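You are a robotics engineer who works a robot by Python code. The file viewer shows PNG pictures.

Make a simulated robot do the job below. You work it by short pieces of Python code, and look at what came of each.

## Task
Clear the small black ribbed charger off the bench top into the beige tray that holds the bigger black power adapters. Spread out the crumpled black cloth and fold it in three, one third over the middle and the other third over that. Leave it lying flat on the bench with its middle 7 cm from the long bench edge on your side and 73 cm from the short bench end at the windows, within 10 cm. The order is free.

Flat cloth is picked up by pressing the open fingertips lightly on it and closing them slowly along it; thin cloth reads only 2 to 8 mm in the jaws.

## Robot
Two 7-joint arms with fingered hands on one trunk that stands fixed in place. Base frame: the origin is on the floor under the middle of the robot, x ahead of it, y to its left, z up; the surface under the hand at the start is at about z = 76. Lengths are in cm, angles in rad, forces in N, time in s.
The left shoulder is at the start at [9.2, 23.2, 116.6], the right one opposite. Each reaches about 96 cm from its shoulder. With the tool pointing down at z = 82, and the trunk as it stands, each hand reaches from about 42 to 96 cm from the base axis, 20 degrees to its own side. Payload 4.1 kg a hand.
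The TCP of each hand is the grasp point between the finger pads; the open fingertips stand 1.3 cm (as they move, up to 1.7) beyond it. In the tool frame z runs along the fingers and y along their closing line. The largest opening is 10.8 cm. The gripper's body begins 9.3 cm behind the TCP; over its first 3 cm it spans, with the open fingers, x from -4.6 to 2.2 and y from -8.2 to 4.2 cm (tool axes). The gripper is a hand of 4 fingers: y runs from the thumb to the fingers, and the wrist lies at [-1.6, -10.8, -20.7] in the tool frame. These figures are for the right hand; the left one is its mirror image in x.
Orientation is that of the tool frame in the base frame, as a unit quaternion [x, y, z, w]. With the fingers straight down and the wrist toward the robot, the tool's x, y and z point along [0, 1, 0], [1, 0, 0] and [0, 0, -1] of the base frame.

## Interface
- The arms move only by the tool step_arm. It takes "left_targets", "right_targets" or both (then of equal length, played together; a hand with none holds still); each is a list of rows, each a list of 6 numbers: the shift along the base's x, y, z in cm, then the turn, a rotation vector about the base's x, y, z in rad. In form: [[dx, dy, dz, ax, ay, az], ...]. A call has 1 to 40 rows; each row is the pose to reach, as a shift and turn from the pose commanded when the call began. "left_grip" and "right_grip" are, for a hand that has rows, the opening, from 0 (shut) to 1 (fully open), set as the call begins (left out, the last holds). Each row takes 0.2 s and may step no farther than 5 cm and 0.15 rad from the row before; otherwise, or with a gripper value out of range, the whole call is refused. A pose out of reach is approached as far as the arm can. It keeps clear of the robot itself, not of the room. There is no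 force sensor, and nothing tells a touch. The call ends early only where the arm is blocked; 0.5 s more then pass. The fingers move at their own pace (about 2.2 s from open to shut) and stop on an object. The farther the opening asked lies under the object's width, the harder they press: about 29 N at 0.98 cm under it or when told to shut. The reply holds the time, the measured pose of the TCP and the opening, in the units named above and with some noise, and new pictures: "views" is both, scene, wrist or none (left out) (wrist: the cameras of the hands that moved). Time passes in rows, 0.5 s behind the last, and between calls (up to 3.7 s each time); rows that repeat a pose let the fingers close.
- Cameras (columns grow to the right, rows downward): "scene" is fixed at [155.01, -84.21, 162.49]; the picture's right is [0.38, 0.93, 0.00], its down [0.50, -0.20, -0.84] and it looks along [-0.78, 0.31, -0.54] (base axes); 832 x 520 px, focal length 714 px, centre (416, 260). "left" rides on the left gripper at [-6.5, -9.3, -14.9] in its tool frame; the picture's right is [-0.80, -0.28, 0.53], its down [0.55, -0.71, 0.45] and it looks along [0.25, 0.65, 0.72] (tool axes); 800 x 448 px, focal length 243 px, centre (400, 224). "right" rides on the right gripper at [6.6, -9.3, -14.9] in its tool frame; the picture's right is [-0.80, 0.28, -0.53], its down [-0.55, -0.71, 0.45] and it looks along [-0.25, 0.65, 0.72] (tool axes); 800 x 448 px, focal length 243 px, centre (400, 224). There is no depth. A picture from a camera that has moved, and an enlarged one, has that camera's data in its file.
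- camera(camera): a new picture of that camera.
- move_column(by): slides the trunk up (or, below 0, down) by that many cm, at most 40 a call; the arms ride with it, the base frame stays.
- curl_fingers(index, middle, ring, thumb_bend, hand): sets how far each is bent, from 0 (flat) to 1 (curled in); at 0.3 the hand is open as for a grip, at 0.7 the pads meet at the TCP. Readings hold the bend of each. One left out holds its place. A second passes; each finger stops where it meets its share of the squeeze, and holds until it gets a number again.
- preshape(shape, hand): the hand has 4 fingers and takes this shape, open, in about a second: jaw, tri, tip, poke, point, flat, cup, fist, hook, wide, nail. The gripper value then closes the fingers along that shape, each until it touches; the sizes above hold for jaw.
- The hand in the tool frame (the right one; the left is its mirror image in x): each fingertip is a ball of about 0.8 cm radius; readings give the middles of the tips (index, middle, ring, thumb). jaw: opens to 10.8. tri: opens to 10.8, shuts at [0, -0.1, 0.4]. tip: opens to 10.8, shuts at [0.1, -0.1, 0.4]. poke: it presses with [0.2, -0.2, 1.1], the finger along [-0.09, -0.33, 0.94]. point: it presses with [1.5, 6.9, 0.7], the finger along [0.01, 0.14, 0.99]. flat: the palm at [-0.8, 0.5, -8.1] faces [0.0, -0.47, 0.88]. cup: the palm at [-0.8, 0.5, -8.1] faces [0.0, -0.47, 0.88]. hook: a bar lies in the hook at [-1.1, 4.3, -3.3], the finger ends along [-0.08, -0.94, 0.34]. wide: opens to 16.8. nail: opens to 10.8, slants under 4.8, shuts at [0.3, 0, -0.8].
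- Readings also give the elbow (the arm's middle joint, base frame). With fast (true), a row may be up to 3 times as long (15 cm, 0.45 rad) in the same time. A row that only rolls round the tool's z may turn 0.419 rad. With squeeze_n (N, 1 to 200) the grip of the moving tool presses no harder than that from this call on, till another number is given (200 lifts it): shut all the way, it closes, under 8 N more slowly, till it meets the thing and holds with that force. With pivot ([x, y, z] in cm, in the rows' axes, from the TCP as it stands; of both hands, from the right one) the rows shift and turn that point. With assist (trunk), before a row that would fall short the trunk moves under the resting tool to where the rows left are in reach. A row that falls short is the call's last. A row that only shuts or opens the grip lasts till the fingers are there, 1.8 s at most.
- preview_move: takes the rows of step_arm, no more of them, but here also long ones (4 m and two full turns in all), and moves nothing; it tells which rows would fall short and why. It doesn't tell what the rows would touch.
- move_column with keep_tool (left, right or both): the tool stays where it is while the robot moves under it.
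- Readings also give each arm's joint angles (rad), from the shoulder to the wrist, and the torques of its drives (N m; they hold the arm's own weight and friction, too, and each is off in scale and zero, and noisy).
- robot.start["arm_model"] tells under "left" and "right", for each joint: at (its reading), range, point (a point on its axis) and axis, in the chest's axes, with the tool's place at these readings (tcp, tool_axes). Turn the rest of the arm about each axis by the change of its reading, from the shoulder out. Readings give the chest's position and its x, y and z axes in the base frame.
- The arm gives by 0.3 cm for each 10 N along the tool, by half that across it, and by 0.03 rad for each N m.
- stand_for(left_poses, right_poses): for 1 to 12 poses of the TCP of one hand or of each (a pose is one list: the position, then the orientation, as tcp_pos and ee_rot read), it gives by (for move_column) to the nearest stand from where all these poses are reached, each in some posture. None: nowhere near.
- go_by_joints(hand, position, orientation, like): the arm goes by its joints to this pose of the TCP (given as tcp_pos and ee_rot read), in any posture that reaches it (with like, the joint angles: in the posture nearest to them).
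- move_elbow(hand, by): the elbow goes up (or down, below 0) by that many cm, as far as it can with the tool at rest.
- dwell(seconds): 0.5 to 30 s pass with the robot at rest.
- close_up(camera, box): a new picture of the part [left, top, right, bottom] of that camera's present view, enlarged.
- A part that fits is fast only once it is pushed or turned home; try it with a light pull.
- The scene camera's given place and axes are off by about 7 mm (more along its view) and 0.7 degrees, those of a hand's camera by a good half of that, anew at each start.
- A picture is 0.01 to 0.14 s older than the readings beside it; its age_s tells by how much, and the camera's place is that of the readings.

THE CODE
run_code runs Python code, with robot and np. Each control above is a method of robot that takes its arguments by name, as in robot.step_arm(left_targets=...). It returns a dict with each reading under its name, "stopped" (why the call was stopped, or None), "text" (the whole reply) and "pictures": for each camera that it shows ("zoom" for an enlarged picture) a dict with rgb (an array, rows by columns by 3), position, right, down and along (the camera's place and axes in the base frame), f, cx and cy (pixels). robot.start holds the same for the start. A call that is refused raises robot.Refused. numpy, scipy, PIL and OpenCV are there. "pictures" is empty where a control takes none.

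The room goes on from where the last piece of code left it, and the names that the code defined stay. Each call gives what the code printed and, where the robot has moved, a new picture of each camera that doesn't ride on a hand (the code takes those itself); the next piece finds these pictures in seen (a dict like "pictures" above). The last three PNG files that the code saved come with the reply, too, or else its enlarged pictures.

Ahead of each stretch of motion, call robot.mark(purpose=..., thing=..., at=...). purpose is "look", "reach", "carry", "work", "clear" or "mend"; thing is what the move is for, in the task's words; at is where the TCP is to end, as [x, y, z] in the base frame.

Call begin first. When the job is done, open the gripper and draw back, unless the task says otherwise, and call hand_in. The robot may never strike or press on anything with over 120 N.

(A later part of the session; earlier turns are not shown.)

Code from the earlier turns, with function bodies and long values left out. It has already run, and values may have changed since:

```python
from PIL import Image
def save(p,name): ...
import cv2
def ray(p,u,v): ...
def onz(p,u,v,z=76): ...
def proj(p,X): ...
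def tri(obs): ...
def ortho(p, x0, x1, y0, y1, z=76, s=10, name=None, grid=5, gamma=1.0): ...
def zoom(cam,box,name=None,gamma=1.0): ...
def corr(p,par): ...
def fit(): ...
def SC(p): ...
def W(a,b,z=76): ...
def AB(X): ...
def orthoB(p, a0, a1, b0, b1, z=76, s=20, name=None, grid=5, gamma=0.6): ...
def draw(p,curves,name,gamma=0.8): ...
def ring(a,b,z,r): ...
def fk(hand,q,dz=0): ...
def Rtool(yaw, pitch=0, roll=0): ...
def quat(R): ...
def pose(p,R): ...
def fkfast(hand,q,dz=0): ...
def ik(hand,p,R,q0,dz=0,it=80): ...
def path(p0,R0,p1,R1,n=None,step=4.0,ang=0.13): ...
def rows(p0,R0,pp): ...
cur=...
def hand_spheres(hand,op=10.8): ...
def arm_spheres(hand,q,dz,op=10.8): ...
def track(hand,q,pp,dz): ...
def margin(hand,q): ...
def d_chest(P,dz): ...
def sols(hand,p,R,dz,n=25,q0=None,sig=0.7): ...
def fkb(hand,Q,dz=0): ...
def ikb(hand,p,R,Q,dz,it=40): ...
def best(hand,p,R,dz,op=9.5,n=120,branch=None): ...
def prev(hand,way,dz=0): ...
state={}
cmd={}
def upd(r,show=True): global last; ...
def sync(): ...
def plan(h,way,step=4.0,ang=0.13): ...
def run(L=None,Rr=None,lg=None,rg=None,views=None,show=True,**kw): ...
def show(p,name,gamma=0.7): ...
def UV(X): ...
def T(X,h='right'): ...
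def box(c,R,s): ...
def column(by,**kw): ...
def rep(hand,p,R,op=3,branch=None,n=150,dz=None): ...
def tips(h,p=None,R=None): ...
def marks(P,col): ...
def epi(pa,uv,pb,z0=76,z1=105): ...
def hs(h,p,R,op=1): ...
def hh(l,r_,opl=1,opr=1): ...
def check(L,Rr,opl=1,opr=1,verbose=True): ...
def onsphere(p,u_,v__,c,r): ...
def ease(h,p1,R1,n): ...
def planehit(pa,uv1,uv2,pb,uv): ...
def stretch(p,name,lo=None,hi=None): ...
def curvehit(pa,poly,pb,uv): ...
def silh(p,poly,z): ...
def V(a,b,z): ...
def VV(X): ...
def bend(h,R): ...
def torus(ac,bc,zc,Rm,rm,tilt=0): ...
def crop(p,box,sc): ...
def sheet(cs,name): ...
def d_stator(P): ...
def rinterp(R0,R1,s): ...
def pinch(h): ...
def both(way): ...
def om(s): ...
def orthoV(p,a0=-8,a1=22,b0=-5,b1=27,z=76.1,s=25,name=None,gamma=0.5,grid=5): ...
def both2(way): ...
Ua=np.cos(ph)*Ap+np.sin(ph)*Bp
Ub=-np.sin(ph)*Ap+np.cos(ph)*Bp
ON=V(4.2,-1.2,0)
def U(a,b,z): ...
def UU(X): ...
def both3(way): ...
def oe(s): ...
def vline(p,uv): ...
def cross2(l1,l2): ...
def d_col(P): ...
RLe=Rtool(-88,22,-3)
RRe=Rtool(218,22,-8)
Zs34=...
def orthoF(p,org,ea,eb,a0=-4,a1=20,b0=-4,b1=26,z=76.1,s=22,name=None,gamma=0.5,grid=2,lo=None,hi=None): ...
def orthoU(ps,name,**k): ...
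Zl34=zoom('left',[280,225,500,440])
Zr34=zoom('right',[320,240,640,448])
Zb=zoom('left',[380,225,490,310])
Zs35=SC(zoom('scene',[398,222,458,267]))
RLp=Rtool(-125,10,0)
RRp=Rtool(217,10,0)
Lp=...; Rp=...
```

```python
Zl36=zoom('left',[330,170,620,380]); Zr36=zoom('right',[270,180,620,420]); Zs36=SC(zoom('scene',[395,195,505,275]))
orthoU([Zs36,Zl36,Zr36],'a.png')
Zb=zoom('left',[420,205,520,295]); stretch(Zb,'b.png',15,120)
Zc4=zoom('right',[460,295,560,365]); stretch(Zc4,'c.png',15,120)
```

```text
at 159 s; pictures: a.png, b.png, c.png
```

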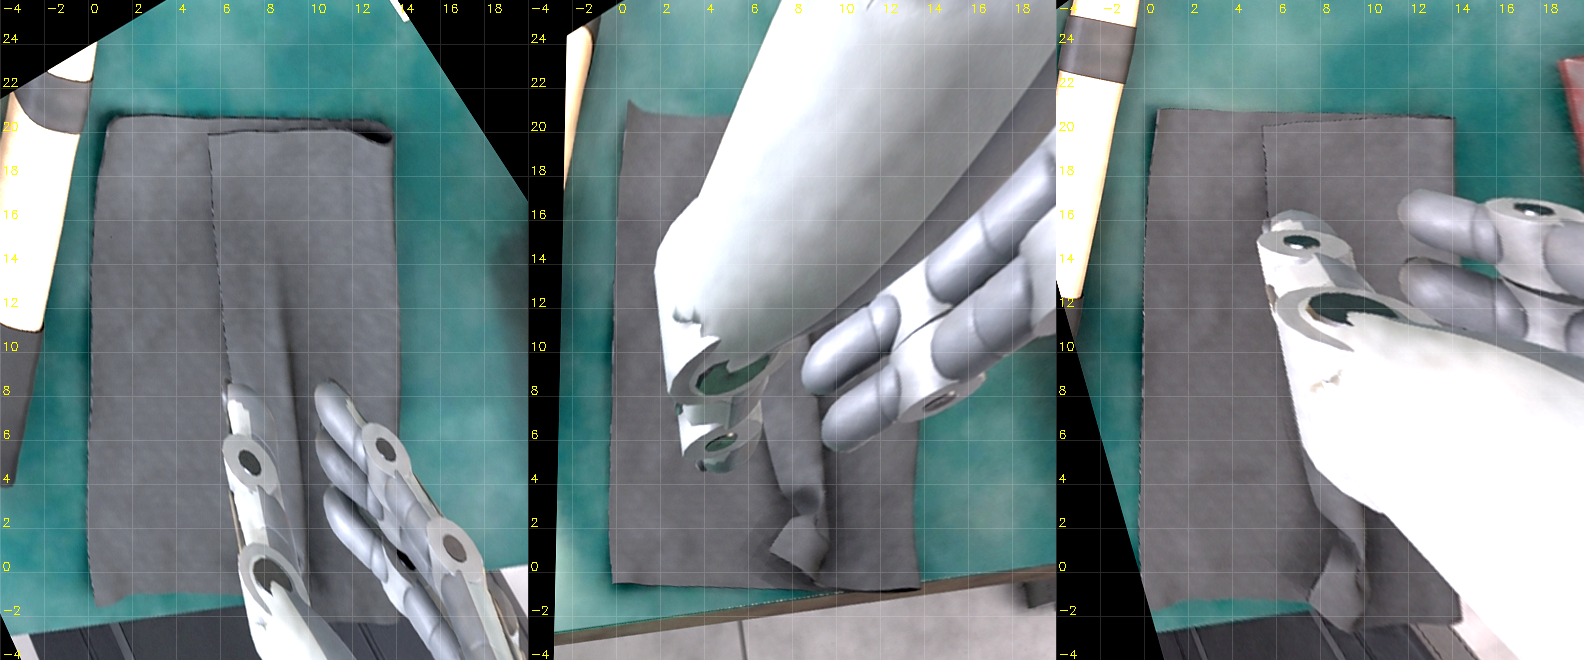

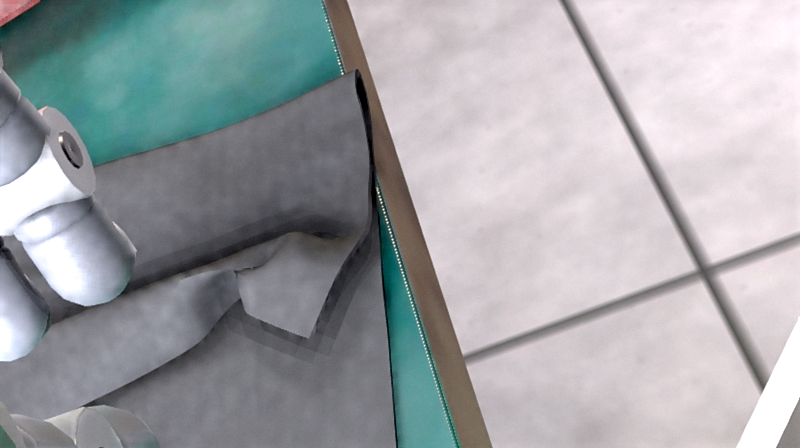

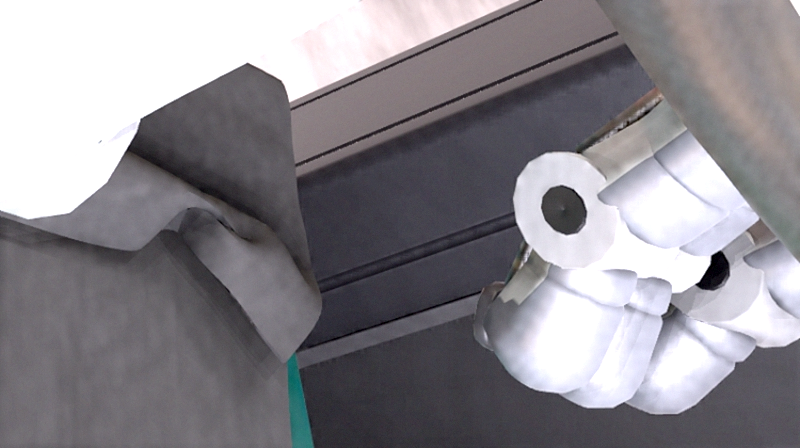

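```python
RLs=Rtool(-137,2,0); RRs=Rtool(217,2,0)
robot.mark(purpose='work',thing='black cloth',at=[float(x) for x in U(8.25,17.5,77.3)])
Lp=plan('left',[(U(7.0,2.4,80.5),RLs,4),(U(7.2,2.4,78.2),RLs,2),(U(7.2,2.4,77.2),RLs,2)])
Rp=plan('right',[(U(7.0,17.8,80.5),RRs,4),(U(7.2,17.8,78.0),RRs,2),(U(7.2,17.8,77.0),RRs,2)])
if check(Lp+[(U(8.2,2.4,77.2),RLs)],Rp+[(U(8.2,17.8,77),RRs)],7,7):
    tq={h:np.array(state[h+'_joint torques']) for h in cmd}
    r=run(L=Lp,Rr=Rp,lg=0.55,rg=0.55)
    for h in cmd: print(h,np.round(UU(tips(h)),2),state[h+'_fingertips'],tq[h],state[h+'_joint torques'])
    Zs37=SC(zoom('scene',[395,195,505,275],'a.png',0.5))
    Zl37=zoom('left',[300,170,560,390],'b.png',0.5); Zr37=zoom('right',[270,180,620,420],'c.png',0.5)
```

```text
dist [17.2 16.6 16.  15.4 15.4 15.4 15.4 15.4 15.4]
gap  [6.5 5.9 5.2 3.8 3.8 3.8 3.8 3.8 3.8]
statL [10.9  9.5  8.1  6.7  6.5  6.4  6.4  6.4  5.5]
statR [7.6 6.3 5.1 3.9 3.9 3.9 3.9 4.  3. ]
9 ['every row is in reach']
t 160.9 stopped None chest [0.36, -0.18, 137.29]
  left [22.05, -18.32, 77.4] AB [74.2  3.5 77.4] w 5.71 q [ 1.25 -0.09 -2.24  1.63  1.06 -0.18 -0.12] elb [41.36, 11.09, 121.59]
  right [31.19, -30.54, 77.42] AB [76.3 18.6 77.4] w 5.66 q [ 1.08  0.73 -2.13  1.56 -1.6   1.14  0.45] elb [39.82, -41.85, 124.53]
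  err left [-0.06 -0.03  0.2 ] [ 0.006 -0.002  0.006]
  err right [-0.19  0.05  0.42] [ 0.005 -0.002 -0.001]
left [[11.05  1.94 77.2 ]
 [10.87  3.69 76.92]
 [10.89  5.48 77.55]
 [ 3.45  2.3  76.94]] [[-0.86, 3.7, 0.31], [0.9, 3.71, 0.59], [2.67, 3.94, -0.04], [0.33, -3.82, 0.35]] [13.32  4.92  4.28  6.7  -1.09  1.14 -0.1 ] [12.32, 3.29, 2.7, 2.51, -0.91, 0.59, -0.31]
right [[10.96 18.54 77.19]
 [11.03 16.7  77.09]
 [11.15 14.92 77.54]
 [ 3.6  17.26 77.  ]] [[0.9, 3.63, 0.34], [-0.94, 3.7, 0.45], [-2.72, 3.83, 0.0], [-0.39, -3.73, 0.31]] [18.58  5.59  5.76  1.3   0.92  0.81 -0.03] [14.33, 5.83, 4.7, 2.22, 0.71, 0.12, -0.16]
at 161 s; pictures: scene, a.png, b.png, c.png
```

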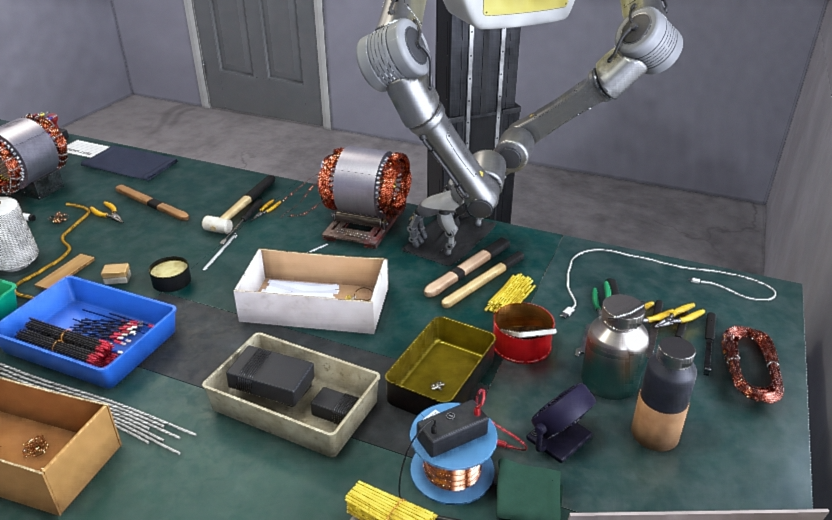

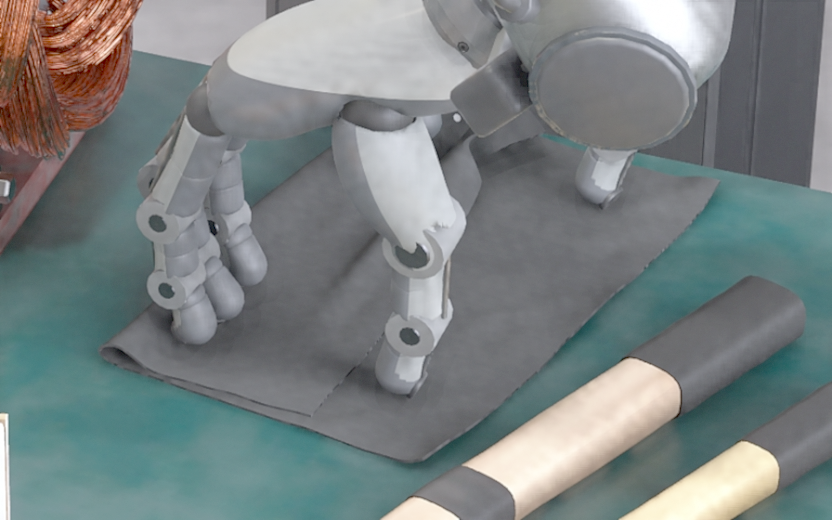

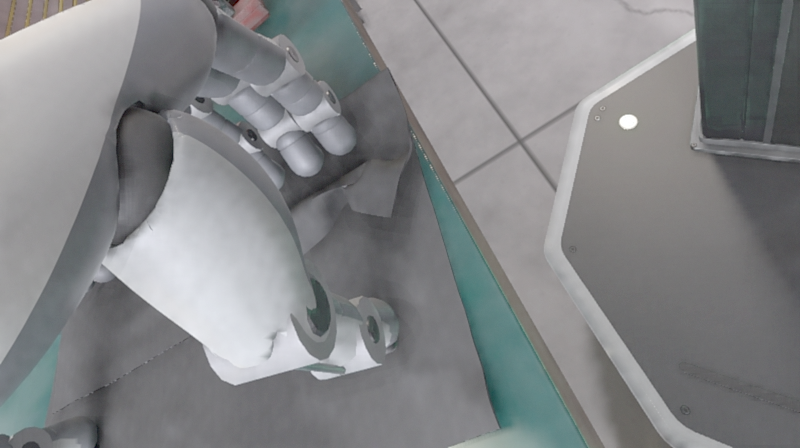

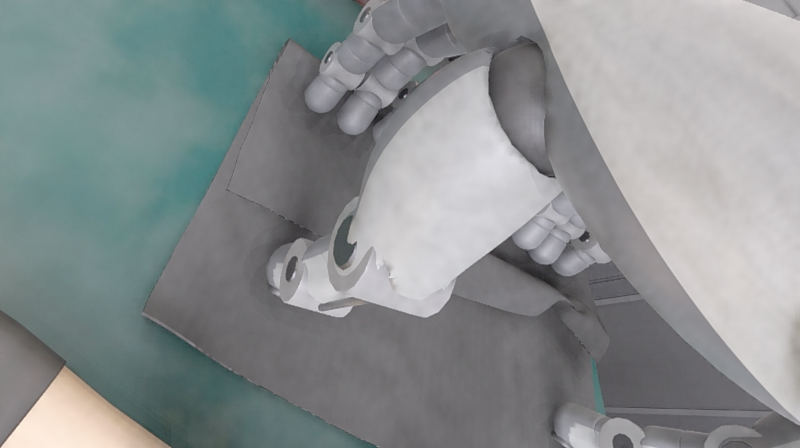

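```python
Lp=plan('left',[(U(8.2,2.5,77.15),RLs,2)]); Rp=plan('right',[(U(8.2,17.8,76.95),RRs,2)])
r=run(L=Lp,Rr=Rp,lg=0.735,rg=0.735)
for h in cmd: print(h,np.round(UU(tips(h)),2))
Zs38=SC(zoom('scene',[395,195,505,275],'a.png',0.5))
Zl38=zoom('left',[300,170,560,390],'b.png',0.5); Zr38=zoom('right',[270,180,620,420])
orthoU([Zs38,Zl38,Zr38],'c.png')
```

```text
t 161.8 stopped None chest [0.33, -0.19, 137.36]
  left [21.16, -19.19, 77.25] AB [75.4  3.5 77.2] w 8.06 q [ 1.21 -0.09 -2.2   1.62  1.11 -0.23 -0.21] elb [40.46, 11.41, 120.4]
  right [30.24, -31.17, 77.33] AB [77.4 18.4 77.3] w 8.27 q [ 1.06  0.74 -2.14  1.58 -1.61  1.13  0.46] elb [39.45, -42.37, 124.51]
  err left [-0.21 -0.22  0.1 ] [ 0.006 -0.002  0.001]
  err right [-0.34  0.02  0.38] [ 0.009 -0.006  0.   ]
left [[13.3   2.18 76.92]
 [13.1   3.97 77.06]
 [12.92  5.85 77.43]
 [ 3.41  2.71 76.9 ]]
right [[13.18 18.62 77.05]
 [13.41 16.59 77.04]
 [13.14 14.79 77.45]
 [ 3.51 16.92 76.94]]
at 162 s; pictures: scene, a.png, b.png, c.png
```

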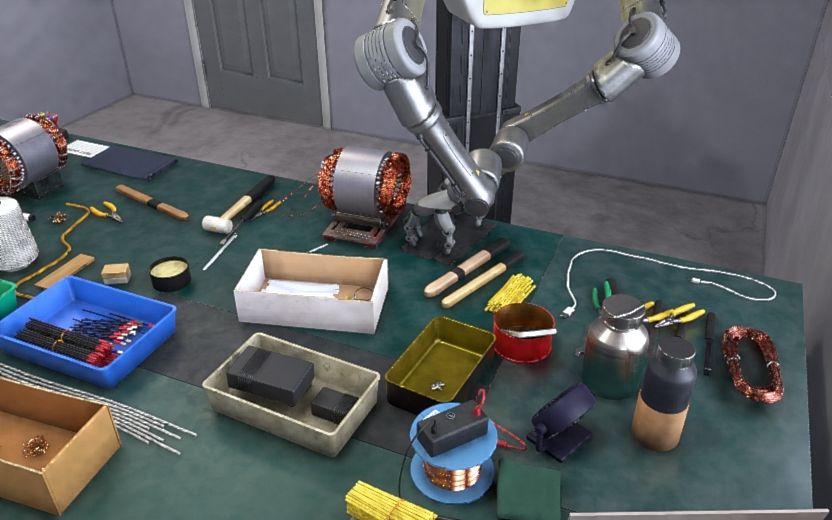

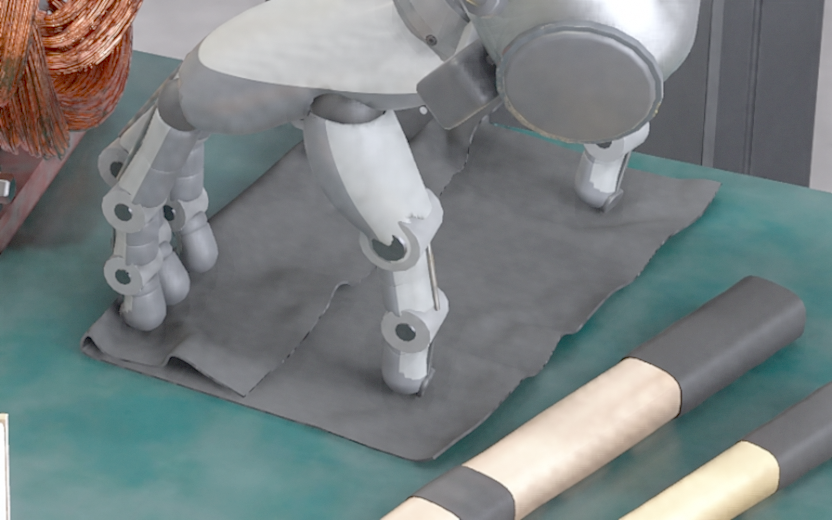

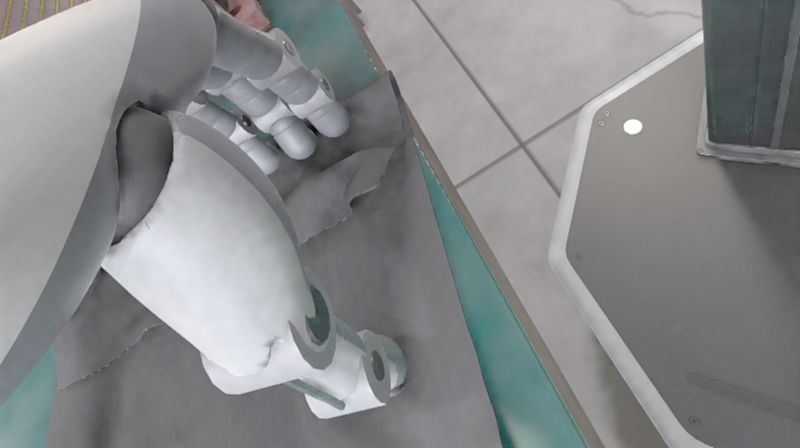

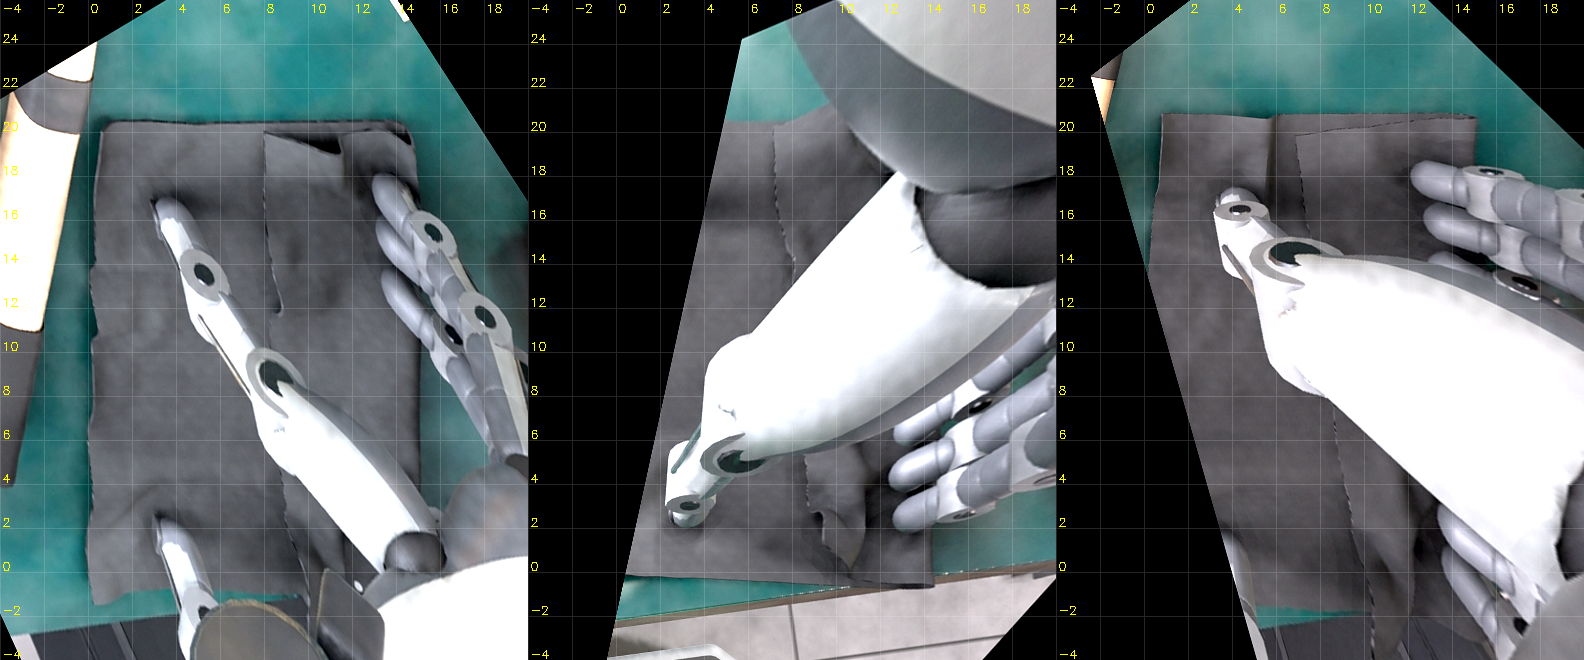

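```python
robot.mark(purpose='reach',thing='black cloth',at=[float(x) for x in U(2.6,19,77.3)])
Lp=plan('left',[(U(8.2,2.5,79),RLs,2),(U(5.5,3.0,83.5),RLs,3)]); Rp=plan('right',[(U(8.2,17.8,79),RRs,2),(U(3,19,84),RRs,3)])
r=run(L=Lp,Rr=Rp)
Zs39=SC(zoom('scene',[395,195,505,275],'a.png',0.5))
Zl39=zoom('left',[380,170,580,330]); stretch(Zl39,'b.png',15,120); Zr39=zoom('right',[270,180,620,420])
orthoU([Zs39,Zl39,Zr39],'c.png')
```

```text
t 163.9 stopped None chest [0.61, -0.22, 137.48]
  left [23.88, -17.72, 83.49] AB [72.4  4.4 83.5] w 7.78 q [ 1.26  0.05 -2.05  1.8   1.19 -0.36 -0.3 ] elb [43.3, 15.35, 123.5]
  right [35.22, -28.91, 84.35] AB [72.3 20.3 84.4] w 8.07 q [ 1.22  0.78 -2.1   1.65 -1.5   1.23  0.43] elb [41.38, -41.94, 130.18]
  err left [ 0.05  0.02 -0.01] [-0.001  0.003 -0.001]
  err right [-0.24  0.11  0.35] [0.003 0.003 0.   ]
at 164 s; pictures: scene, a.png, b.png, c.png
```

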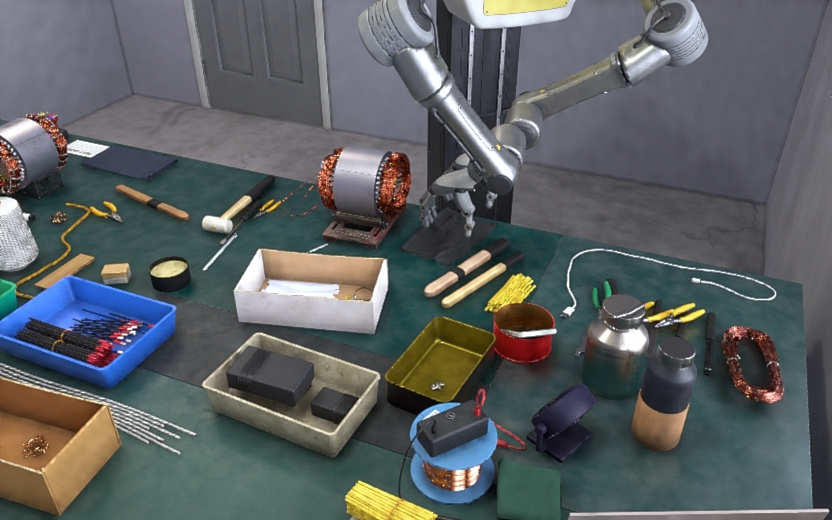

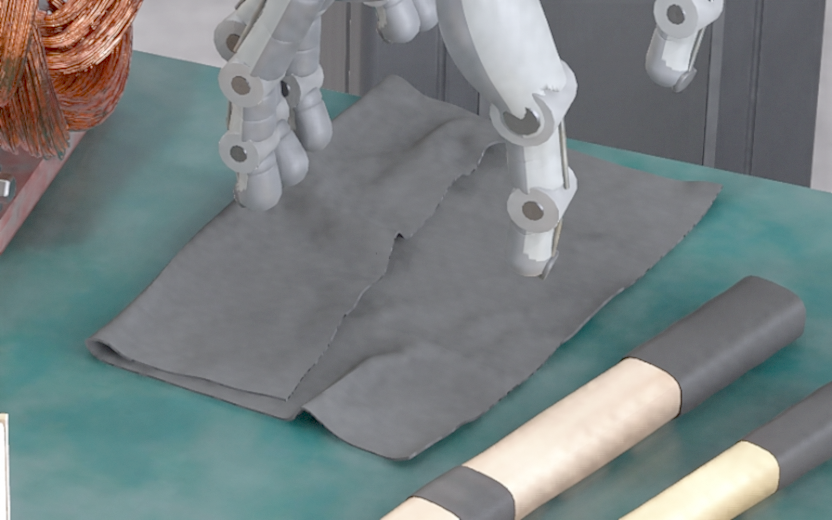

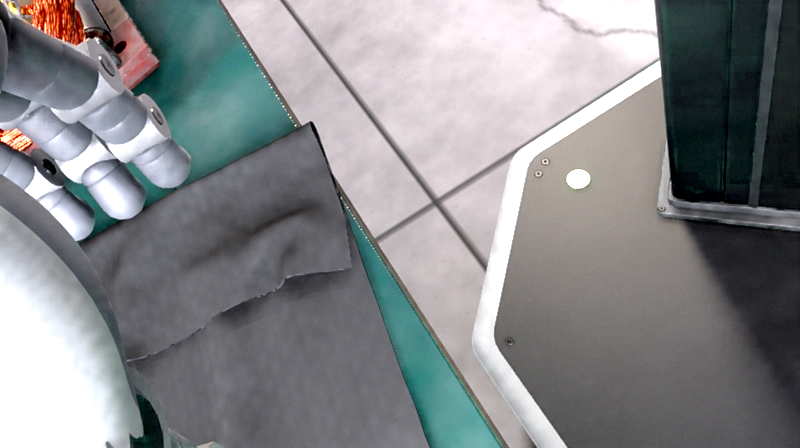

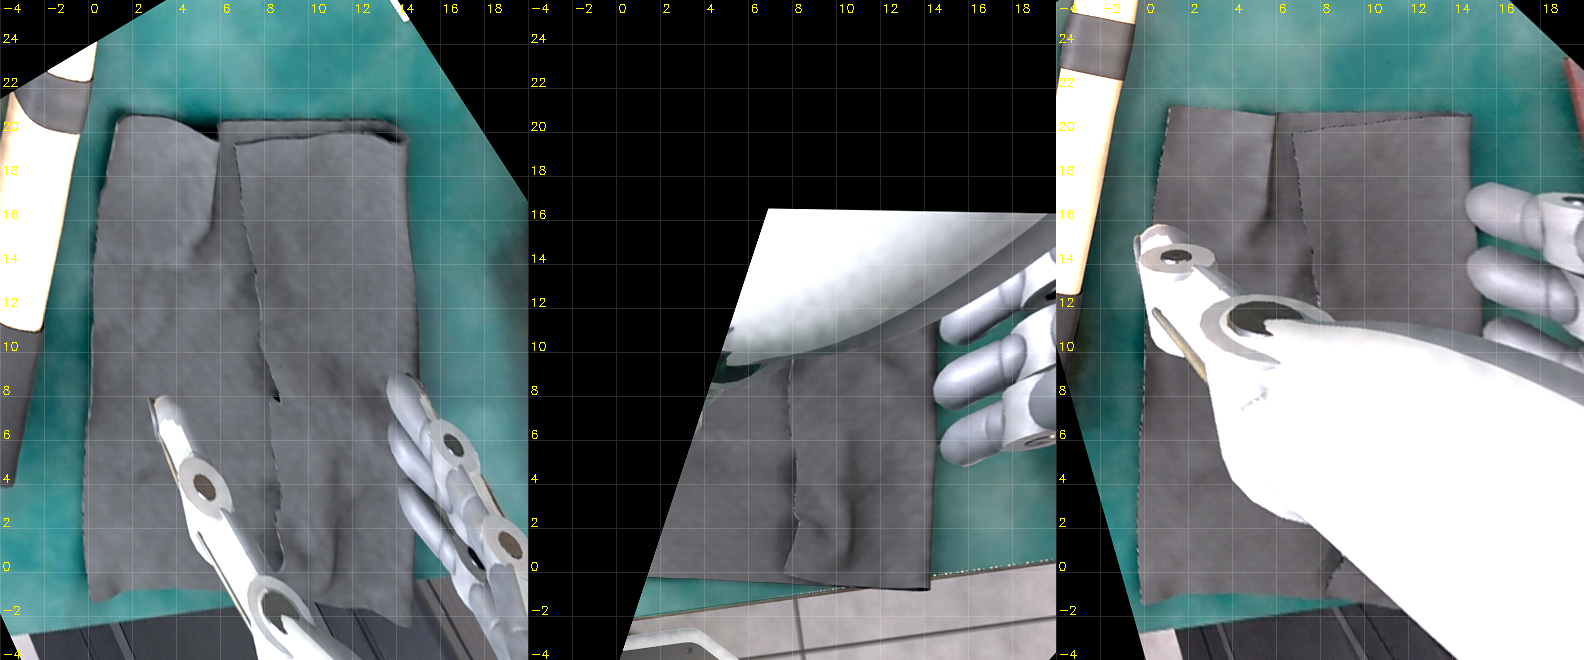

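```python
import inspect
zs=SC(zoom('scene',[395,195,505,275],'s.png',0.6))
zl=zoom('left',[300,170,560,390],'l.png',0.6)
zr=zoom('right',[270,180,620,420],'r.png',0.6)
print(UU(cur['left'][0]),UU(cur['right'][0]))
print(UU(tips('left')),UU(tips('right')))
```

```text
[ 5.44642599  3.01049516 83.49      ] [ 3.12420941 18.77180888 84.35      ]
[[10.24558605  2.63727287 83.1985076 ]
 [10.06935719  4.52915975 83.15718627]
 [ 9.76366282  6.30756918 83.66108191]
 [ 0.653956    2.98150067 83.12014763]] [[ 7.84479849 19.81236464 84.12398578]
 [ 7.81513034 17.79241562 84.14203444]
 [ 8.01055981 16.03442895 84.5772243 ]
 [-1.67039832 18.29791001 83.84033683]]
at 164 s; pictures: s.png, l.png, r.png
```

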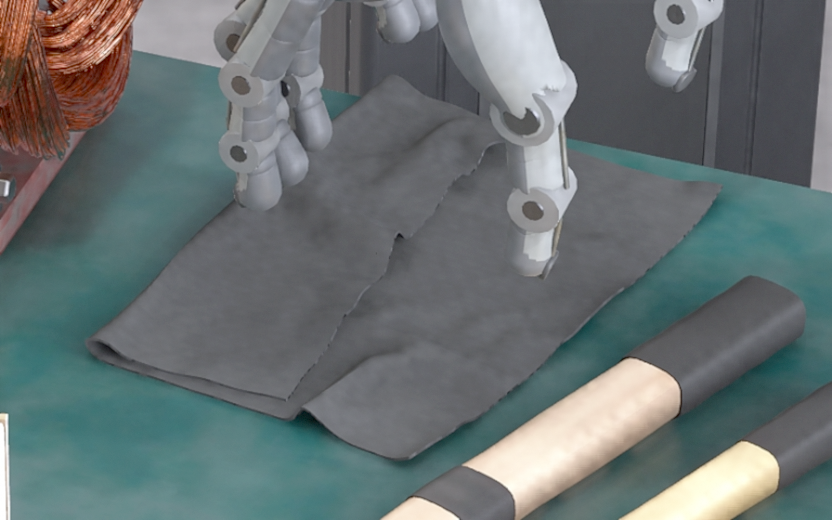

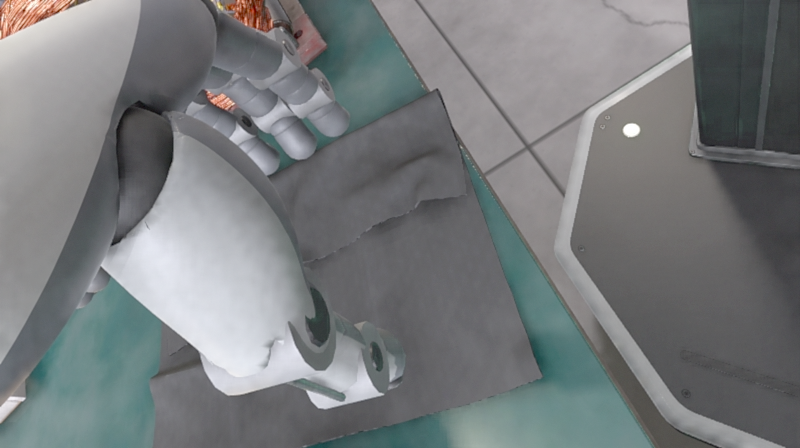

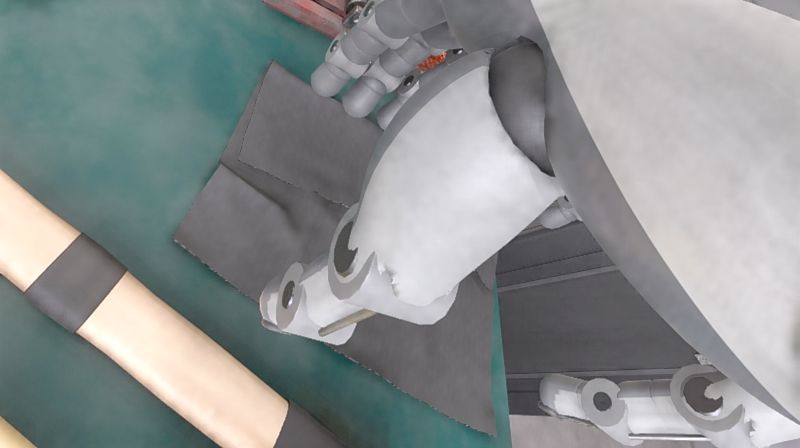

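```python
orthoU([zs,zl,zr],'o.png')
import types
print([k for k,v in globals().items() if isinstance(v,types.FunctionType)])
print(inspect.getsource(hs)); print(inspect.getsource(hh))
print({k:state[k] for k in state if 'finger' in k or 'open' in k or 'joint' in k or 'elbow' in k})
```

```text
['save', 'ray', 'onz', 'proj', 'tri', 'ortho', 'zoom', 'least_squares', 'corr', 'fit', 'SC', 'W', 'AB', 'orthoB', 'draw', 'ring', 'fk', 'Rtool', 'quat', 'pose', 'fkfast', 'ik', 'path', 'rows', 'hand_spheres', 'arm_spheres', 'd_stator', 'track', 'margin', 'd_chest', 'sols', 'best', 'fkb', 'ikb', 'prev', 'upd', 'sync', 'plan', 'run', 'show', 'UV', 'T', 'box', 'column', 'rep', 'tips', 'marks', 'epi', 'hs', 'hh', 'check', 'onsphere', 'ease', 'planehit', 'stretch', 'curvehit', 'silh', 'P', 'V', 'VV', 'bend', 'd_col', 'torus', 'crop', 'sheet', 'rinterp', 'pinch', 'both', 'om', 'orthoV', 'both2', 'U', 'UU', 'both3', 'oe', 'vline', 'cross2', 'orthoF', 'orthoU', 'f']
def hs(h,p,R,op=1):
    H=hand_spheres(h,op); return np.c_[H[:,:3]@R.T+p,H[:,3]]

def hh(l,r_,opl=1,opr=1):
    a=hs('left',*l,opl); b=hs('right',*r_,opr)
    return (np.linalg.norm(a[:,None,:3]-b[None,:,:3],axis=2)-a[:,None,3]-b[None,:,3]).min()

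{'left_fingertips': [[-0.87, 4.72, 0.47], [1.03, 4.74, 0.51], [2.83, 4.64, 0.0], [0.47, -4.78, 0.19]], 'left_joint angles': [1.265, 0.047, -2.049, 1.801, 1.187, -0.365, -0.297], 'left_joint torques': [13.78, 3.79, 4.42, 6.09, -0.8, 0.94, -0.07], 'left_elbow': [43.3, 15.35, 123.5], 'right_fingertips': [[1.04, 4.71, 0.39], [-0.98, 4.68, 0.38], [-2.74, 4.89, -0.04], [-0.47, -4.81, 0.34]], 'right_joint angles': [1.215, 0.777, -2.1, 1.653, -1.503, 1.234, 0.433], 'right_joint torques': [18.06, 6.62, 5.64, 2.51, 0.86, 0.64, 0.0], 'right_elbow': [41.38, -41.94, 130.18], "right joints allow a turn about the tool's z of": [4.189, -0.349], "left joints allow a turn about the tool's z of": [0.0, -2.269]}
at 164 s; pictures: o.png
```

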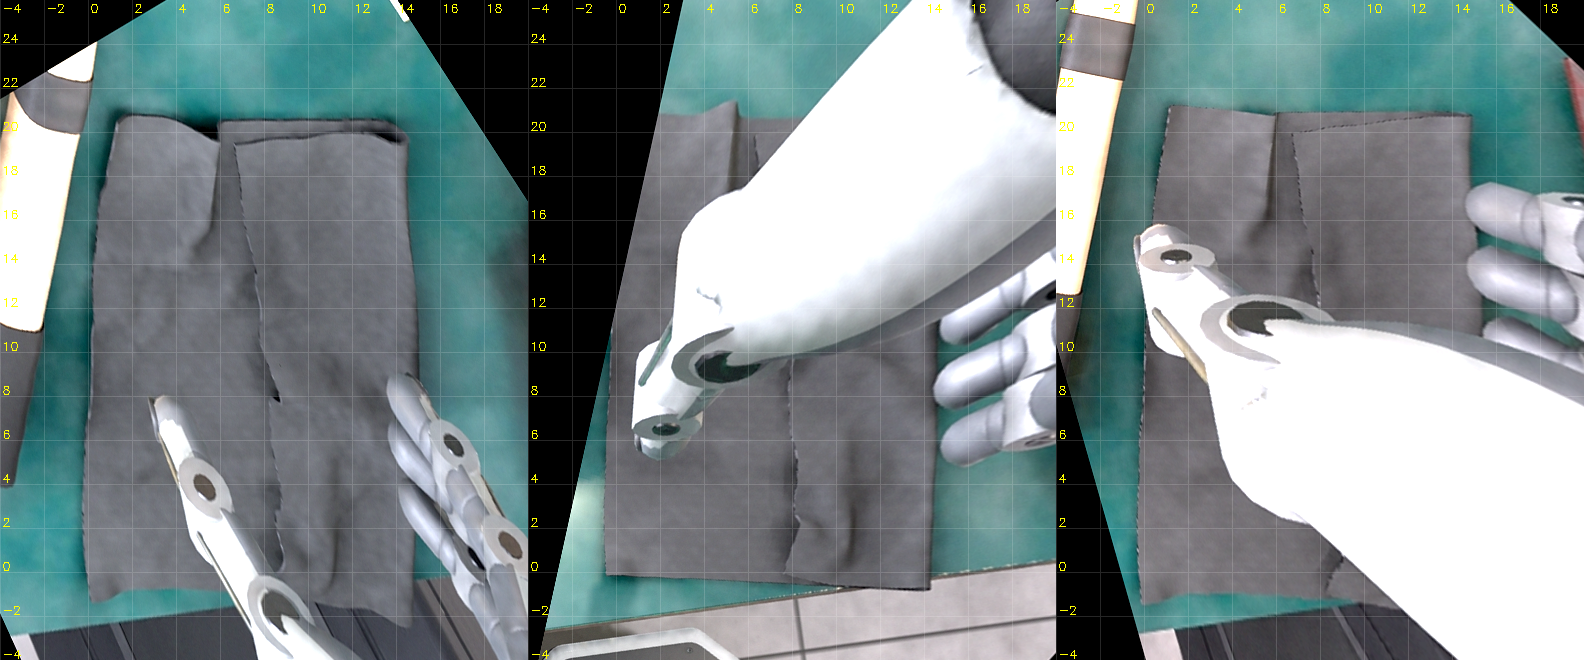

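```python
RL2=Rtool(-139,2,0); RR2=Rtool(215,2,0)
pl=U(2.25,1.9,77.15); pr=U(3.2,19.2,76.95)
L=ease('left',pl+[0,0,1.2],RL2,7)+[(pl+[0,0,0.5],RL2),(pl,RL2)]
Rr=ease('right',pr+[0,0,1.2],RR2,7)+[(pr+[0,0,0.5],RR2),(pr,RR2)]
print(AB(U(14.4,19,76)),AB(U(14.4,2,76)))
if check(L,Rr,0.3,0.3):
    robot.mark(purpose='reach',thing='black cloth',at=list(map(float,pl)))
    r=run(L=L,Rr=Rr,lg=0.23,rg=0.23)
    print(np.round(UU(tips('left')),2),np.round(UU(tips('right')),2))
    zs=SC(zoom('scene',[395,195,505,275],'s.png',0.6))
    zl=zoom('left',[300,170,560,390],'l.png',0.6)
    zr=zoom('right',[270,180,620,420],'r.png',0.6)
```

```text
[83.52776608 18.97186146 76.        ] [81.16182337  2.13730429 76.        ]
dist [16.2 16.4 16.5 16.8 17.1 17.3 17.3 17.3 17.3]
gap  [4.7 4.8 5.  5.2 5.5 5.7 5.7 5.7 5.7]
statL [ 9.8 10.3 11.  11.7 12.4 12.8 13.  13.  13. ]
statR [9.7 9.6 9.5 9.4 9.4 9.4 9.3 9.4 9.4]
9 ['every row is in reach']
t 166.2 stopped None chest [0.44, -0.12, 137.49]
  left [25.84, -14.98, 77.33] AB [69.1  3.8 77.3] w 2.66 q [ 1.16  0.06 -2.06  1.65  1.44 -0.38 -0.68] elb [42.18, 17.18, 120.02]
  right [35.23, -29.2, 77.36] AB [72.5 20.5 77.4] w 2.65 q [ 1.09  0.69 -2.09  1.44 -1.51  1.18  0.37] elb [40.38, -40.48, 124.63]
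  err left [ 0.08 -0.07  0.18] [0.003 0.003 0.004]
  err right [-0.19  0.1   0.41] [ 0.003 -0.001  0.004]
[[ 4.37  1.34 77.05]
 [ 4.17  3.08 76.95]
 [ 4.13  4.83 77.46]
 [ 0.1   1.95 76.98]] [[ 5.21 19.86 77.02]
 [ 5.12 17.86 76.98]
 [ 4.97 16.37 77.53]
 [ 1.35 19.02 77.19]]
at 166 s; pictures: scene, s.png, l.png, r.png
```

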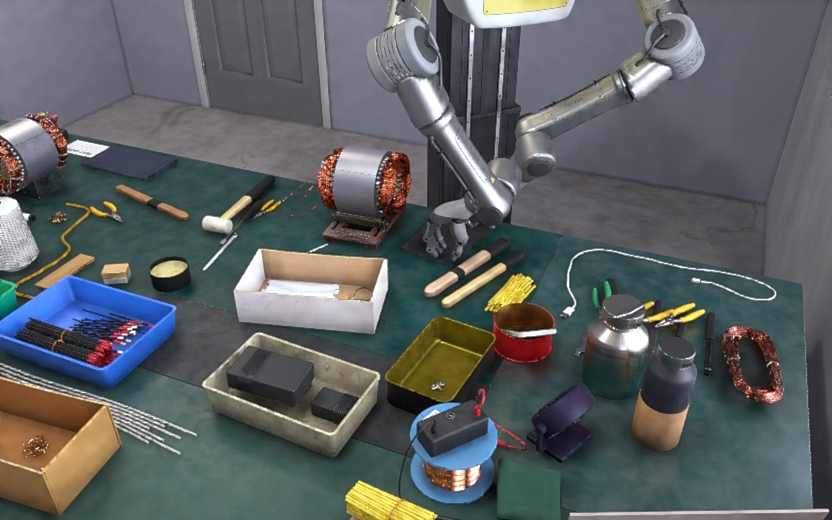

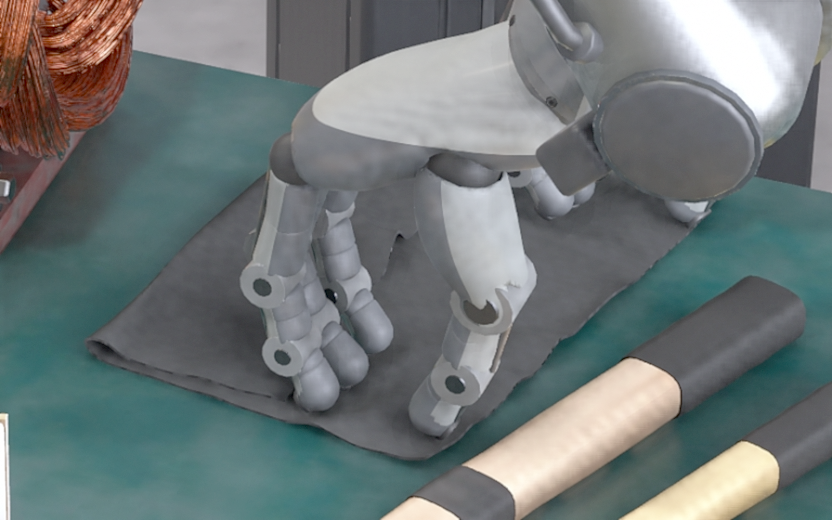

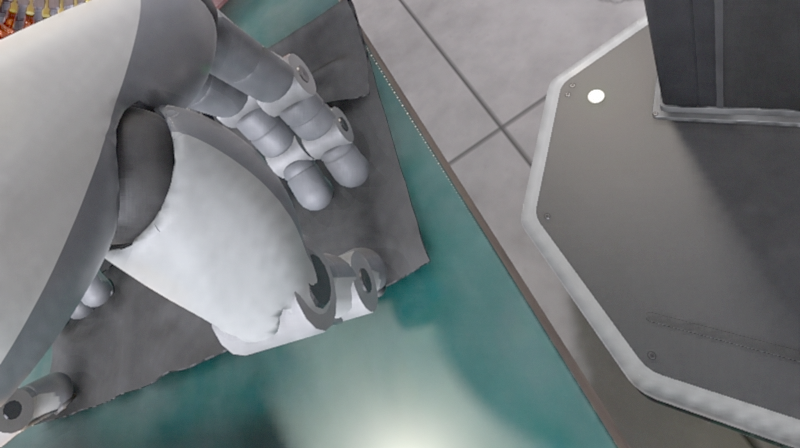

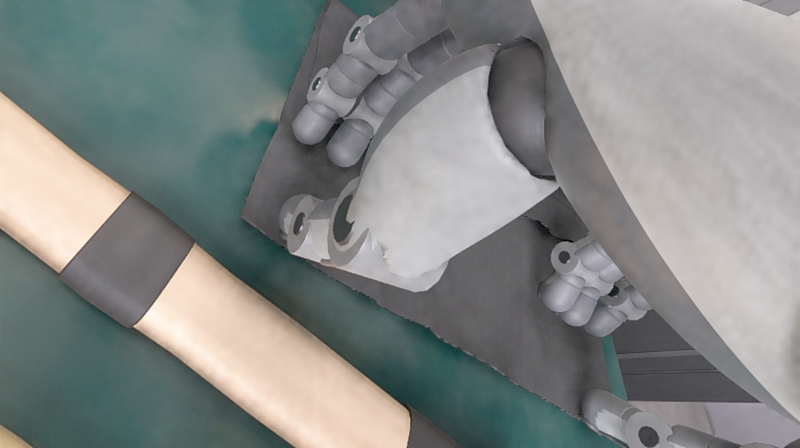

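```python
robot.mark(purpose='reach',thing='black cloth',at=list(map(float,pl-[0,0,0.12])))
RR2=Rtool(215,4,0)
pl2=pl-[0,0,0.12]; pr2=pr-[0,0,0.25]
r=run(L=[(pl2,RL2)],Rr=[(pr2,RR2)])
print(np.round(UU(tips('left')),2),np.round(UU(tips('right')),2))
r=run(L=[(pl2,RL2)]*6,Rr=[(pr2,RR2)]*6,lg=0.0,rg=0.0,squeeze_n=7)
print(np.round(UU(tips('left')),2),np.round(UU(tips('right')),2))
zs=SC(zoom('scene',[395,195,505,275],'s.png',0.6))
zl=zoom('left',[350,230,490,340],'l.png',0.6)
zr=zoom('right',[350,220,510,340],'r.png',0.6)
```

```text
t 166.9 stopped None chest [0.46, -0.08, 137.48]
  left [25.87, -14.97, 77.28] AB [69.1  3.8 77.3] w 2.49 q [ 1.16  0.06 -2.06  1.65  1.44 -0.38 -0.68] elb [41.72, 16.87, 119.85]
  right [35.31, -29.16, 77.26] AB [72.4 20.6 77.3] w 2.02 q [ 1.08  0.67 -2.09  1.41 -1.48  1.22  0.34] elb [40.48, -39.86, 124.31]
  err left [ 0.11 -0.06  0.25] [ 0.003 -0.002  0.003]
  err right [-0.11  0.14  0.56] [0.002 0.003 0.003]
[[ 4.18  1.34 76.93]
 [ 4.05  3.13 77.  ]
 [ 3.91  4.79 77.33]
 [ 0.26  1.98 77.05]] [[ 4.96 19.82 76.97]
 [ 4.75 17.95 77.01]
 [ 4.38 16.25 77.41]
 [ 2.06 19.14 77.05]]
t 169.2 stopped None chest [0.52, -0.1, 137.43]
  left [25.85, -14.93, 77.15] AB [69.1  3.8 77.2] w 0.01 q [ 1.16  0.06 -2.06  1.65  1.44 -0.38 -0.69] elb [41.72, 17.04, 120.03]
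  right [35.32, -28.95, 77.13] AB [72.3 20.4 77.1] w 1.05 q [ 1.08  0.67 -2.09  1.41 -1.48  1.22  0.34] elb [40.69, -39.75, 123.88]
  err left [ 0.09 -0.02  0.12] [ 0.004 -0.     0.003]
  err right [-0.1   0.35  0.43] [0.002 0.003 0.003]
[[ 2.3   1.2  76.85]
 [ 2.14  3.02 76.79]
 [ 2.01  4.63 77.06]
 [ 1.33  1.76 76.91]] [[ 3.99 19.59 76.97]
 [ 3.96 17.82 77.02]
 [ 3.72 16.12 77.23]
 [ 2.36 19.   77.  ]]
at 169 s; pictures: scene, s.png, l.png, r.png
```

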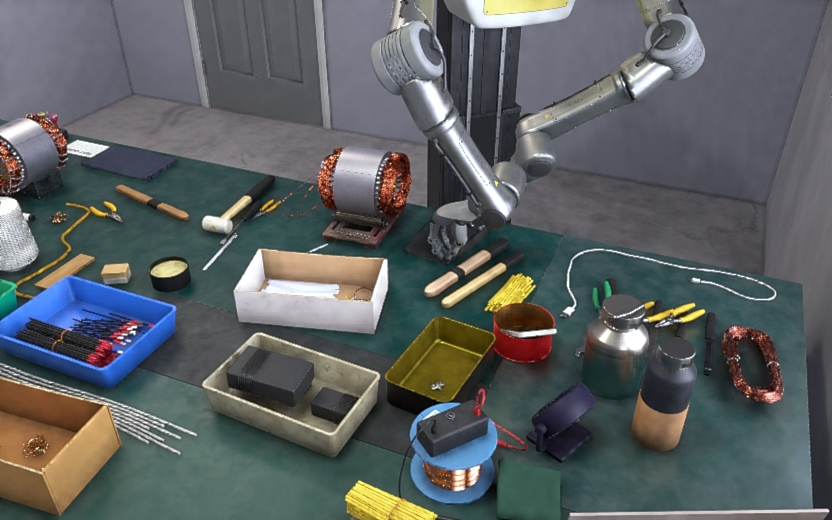

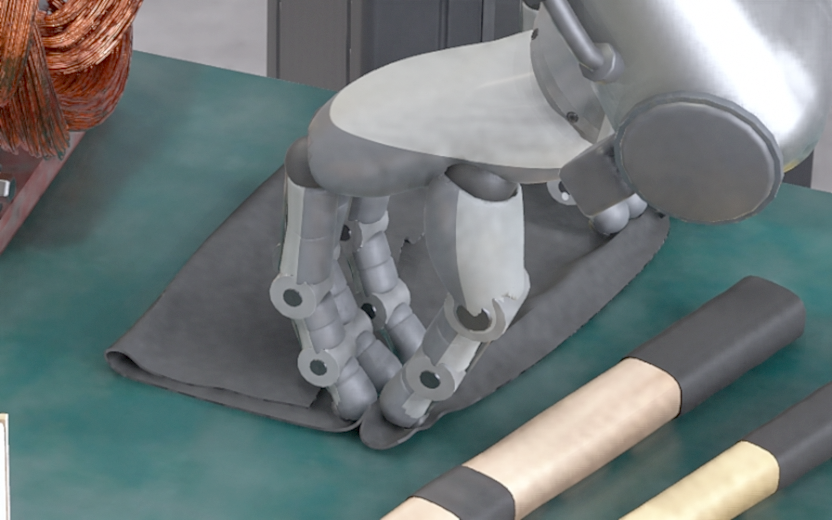

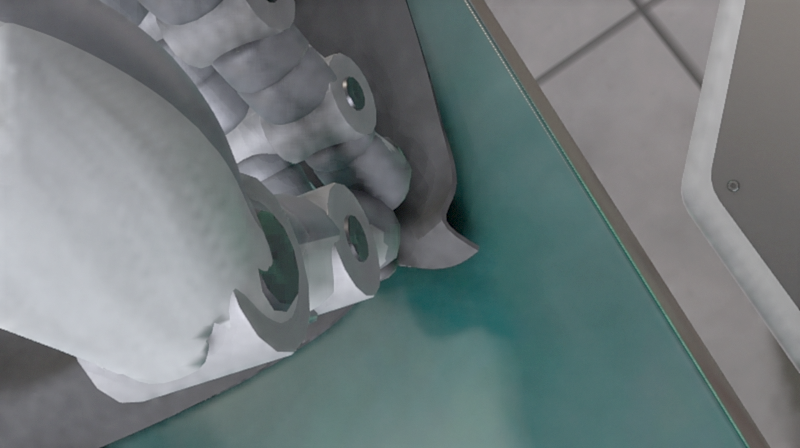

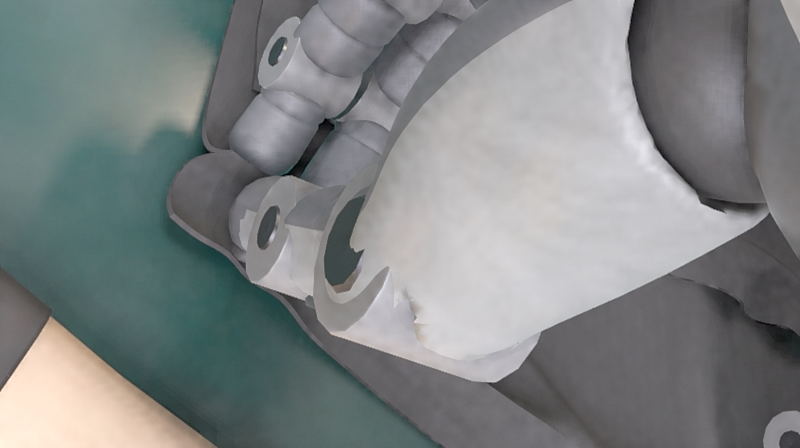

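```python
print(r['text'])
z1=SC(zoom('scene',[455,208,495,240]))
stretch(z1,'s1.png',30,170)
z2=zoom('right',[470,300,620,420]); stretch(z2,'r2.png',20,170)
z3=zoom('left',[270,280,440,400]); stretch(z3,'l2.png',20,170)
```

```text
time: 169.2
left_tcp_pos: [25.85, -14.93, 77.15]
left_ee_rot: [0.91, -0.413, -0.008, 0.014]
left_grip_width: 0.01
left_shape: jaw
left_bend: [0.71, 0.72, 0.72, 0.68]
left_fingertips: [[-0.77, 0.04, 0.3], [1.05, 0.01, 0.36], [2.67, 0.01, 0.08], [-0.14, -0.88, 0.21]]
left_joint angles: [1.157, 0.059, -2.059, 1.653, 1.44, -0.379, -0.686]
left_joint torques: [11.16, 2.24, 2.26, 5.84, -0.28, 0.71, -0.1]
left_elbow: [41.72, 17.04, 120.03]
right_tcp_pos: [35.32, -28.95, 77.13]
right_ee_rot: [0.887, -0.46, -0.018, 0.031]
right_grip_width: 1.05
right_shape: jaw
right_bend: [0.71, 0.7, 0.7, 0.67]
right_fingertips: [[0.76, 0.88, 0.22], [-1.01, 0.91, 0.18], [-2.72, 0.74, -0.04], [0.11, -0.72, 0.08]]
right_joint angles: [1.084, 0.668, -2.093, 1.407, -1.48, 1.215, 0.344]
right_joint torques: [13.71, 6.23, 3.14, 1.03, 0.36, 0.47, -0.01]
right_elbow: [40.69, -39.75, 123.88]
left joints allow a turn about the tool's z of: [0.524, 0.0]
right joints allow a turn about the tool's z of: [5.061, -0.873]
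trunk travel left (down, up): [-88.0, 6.0]
chest position: [0.52, -0.1, 137.43]
chest axes: [[1.0, 0.0, -0.0036], [0.0, 1.0, 0.0003], [0.0036, -0.0003, 1.0]]
at 169 s; pictures: s1.png, r2.png, l2.png
```

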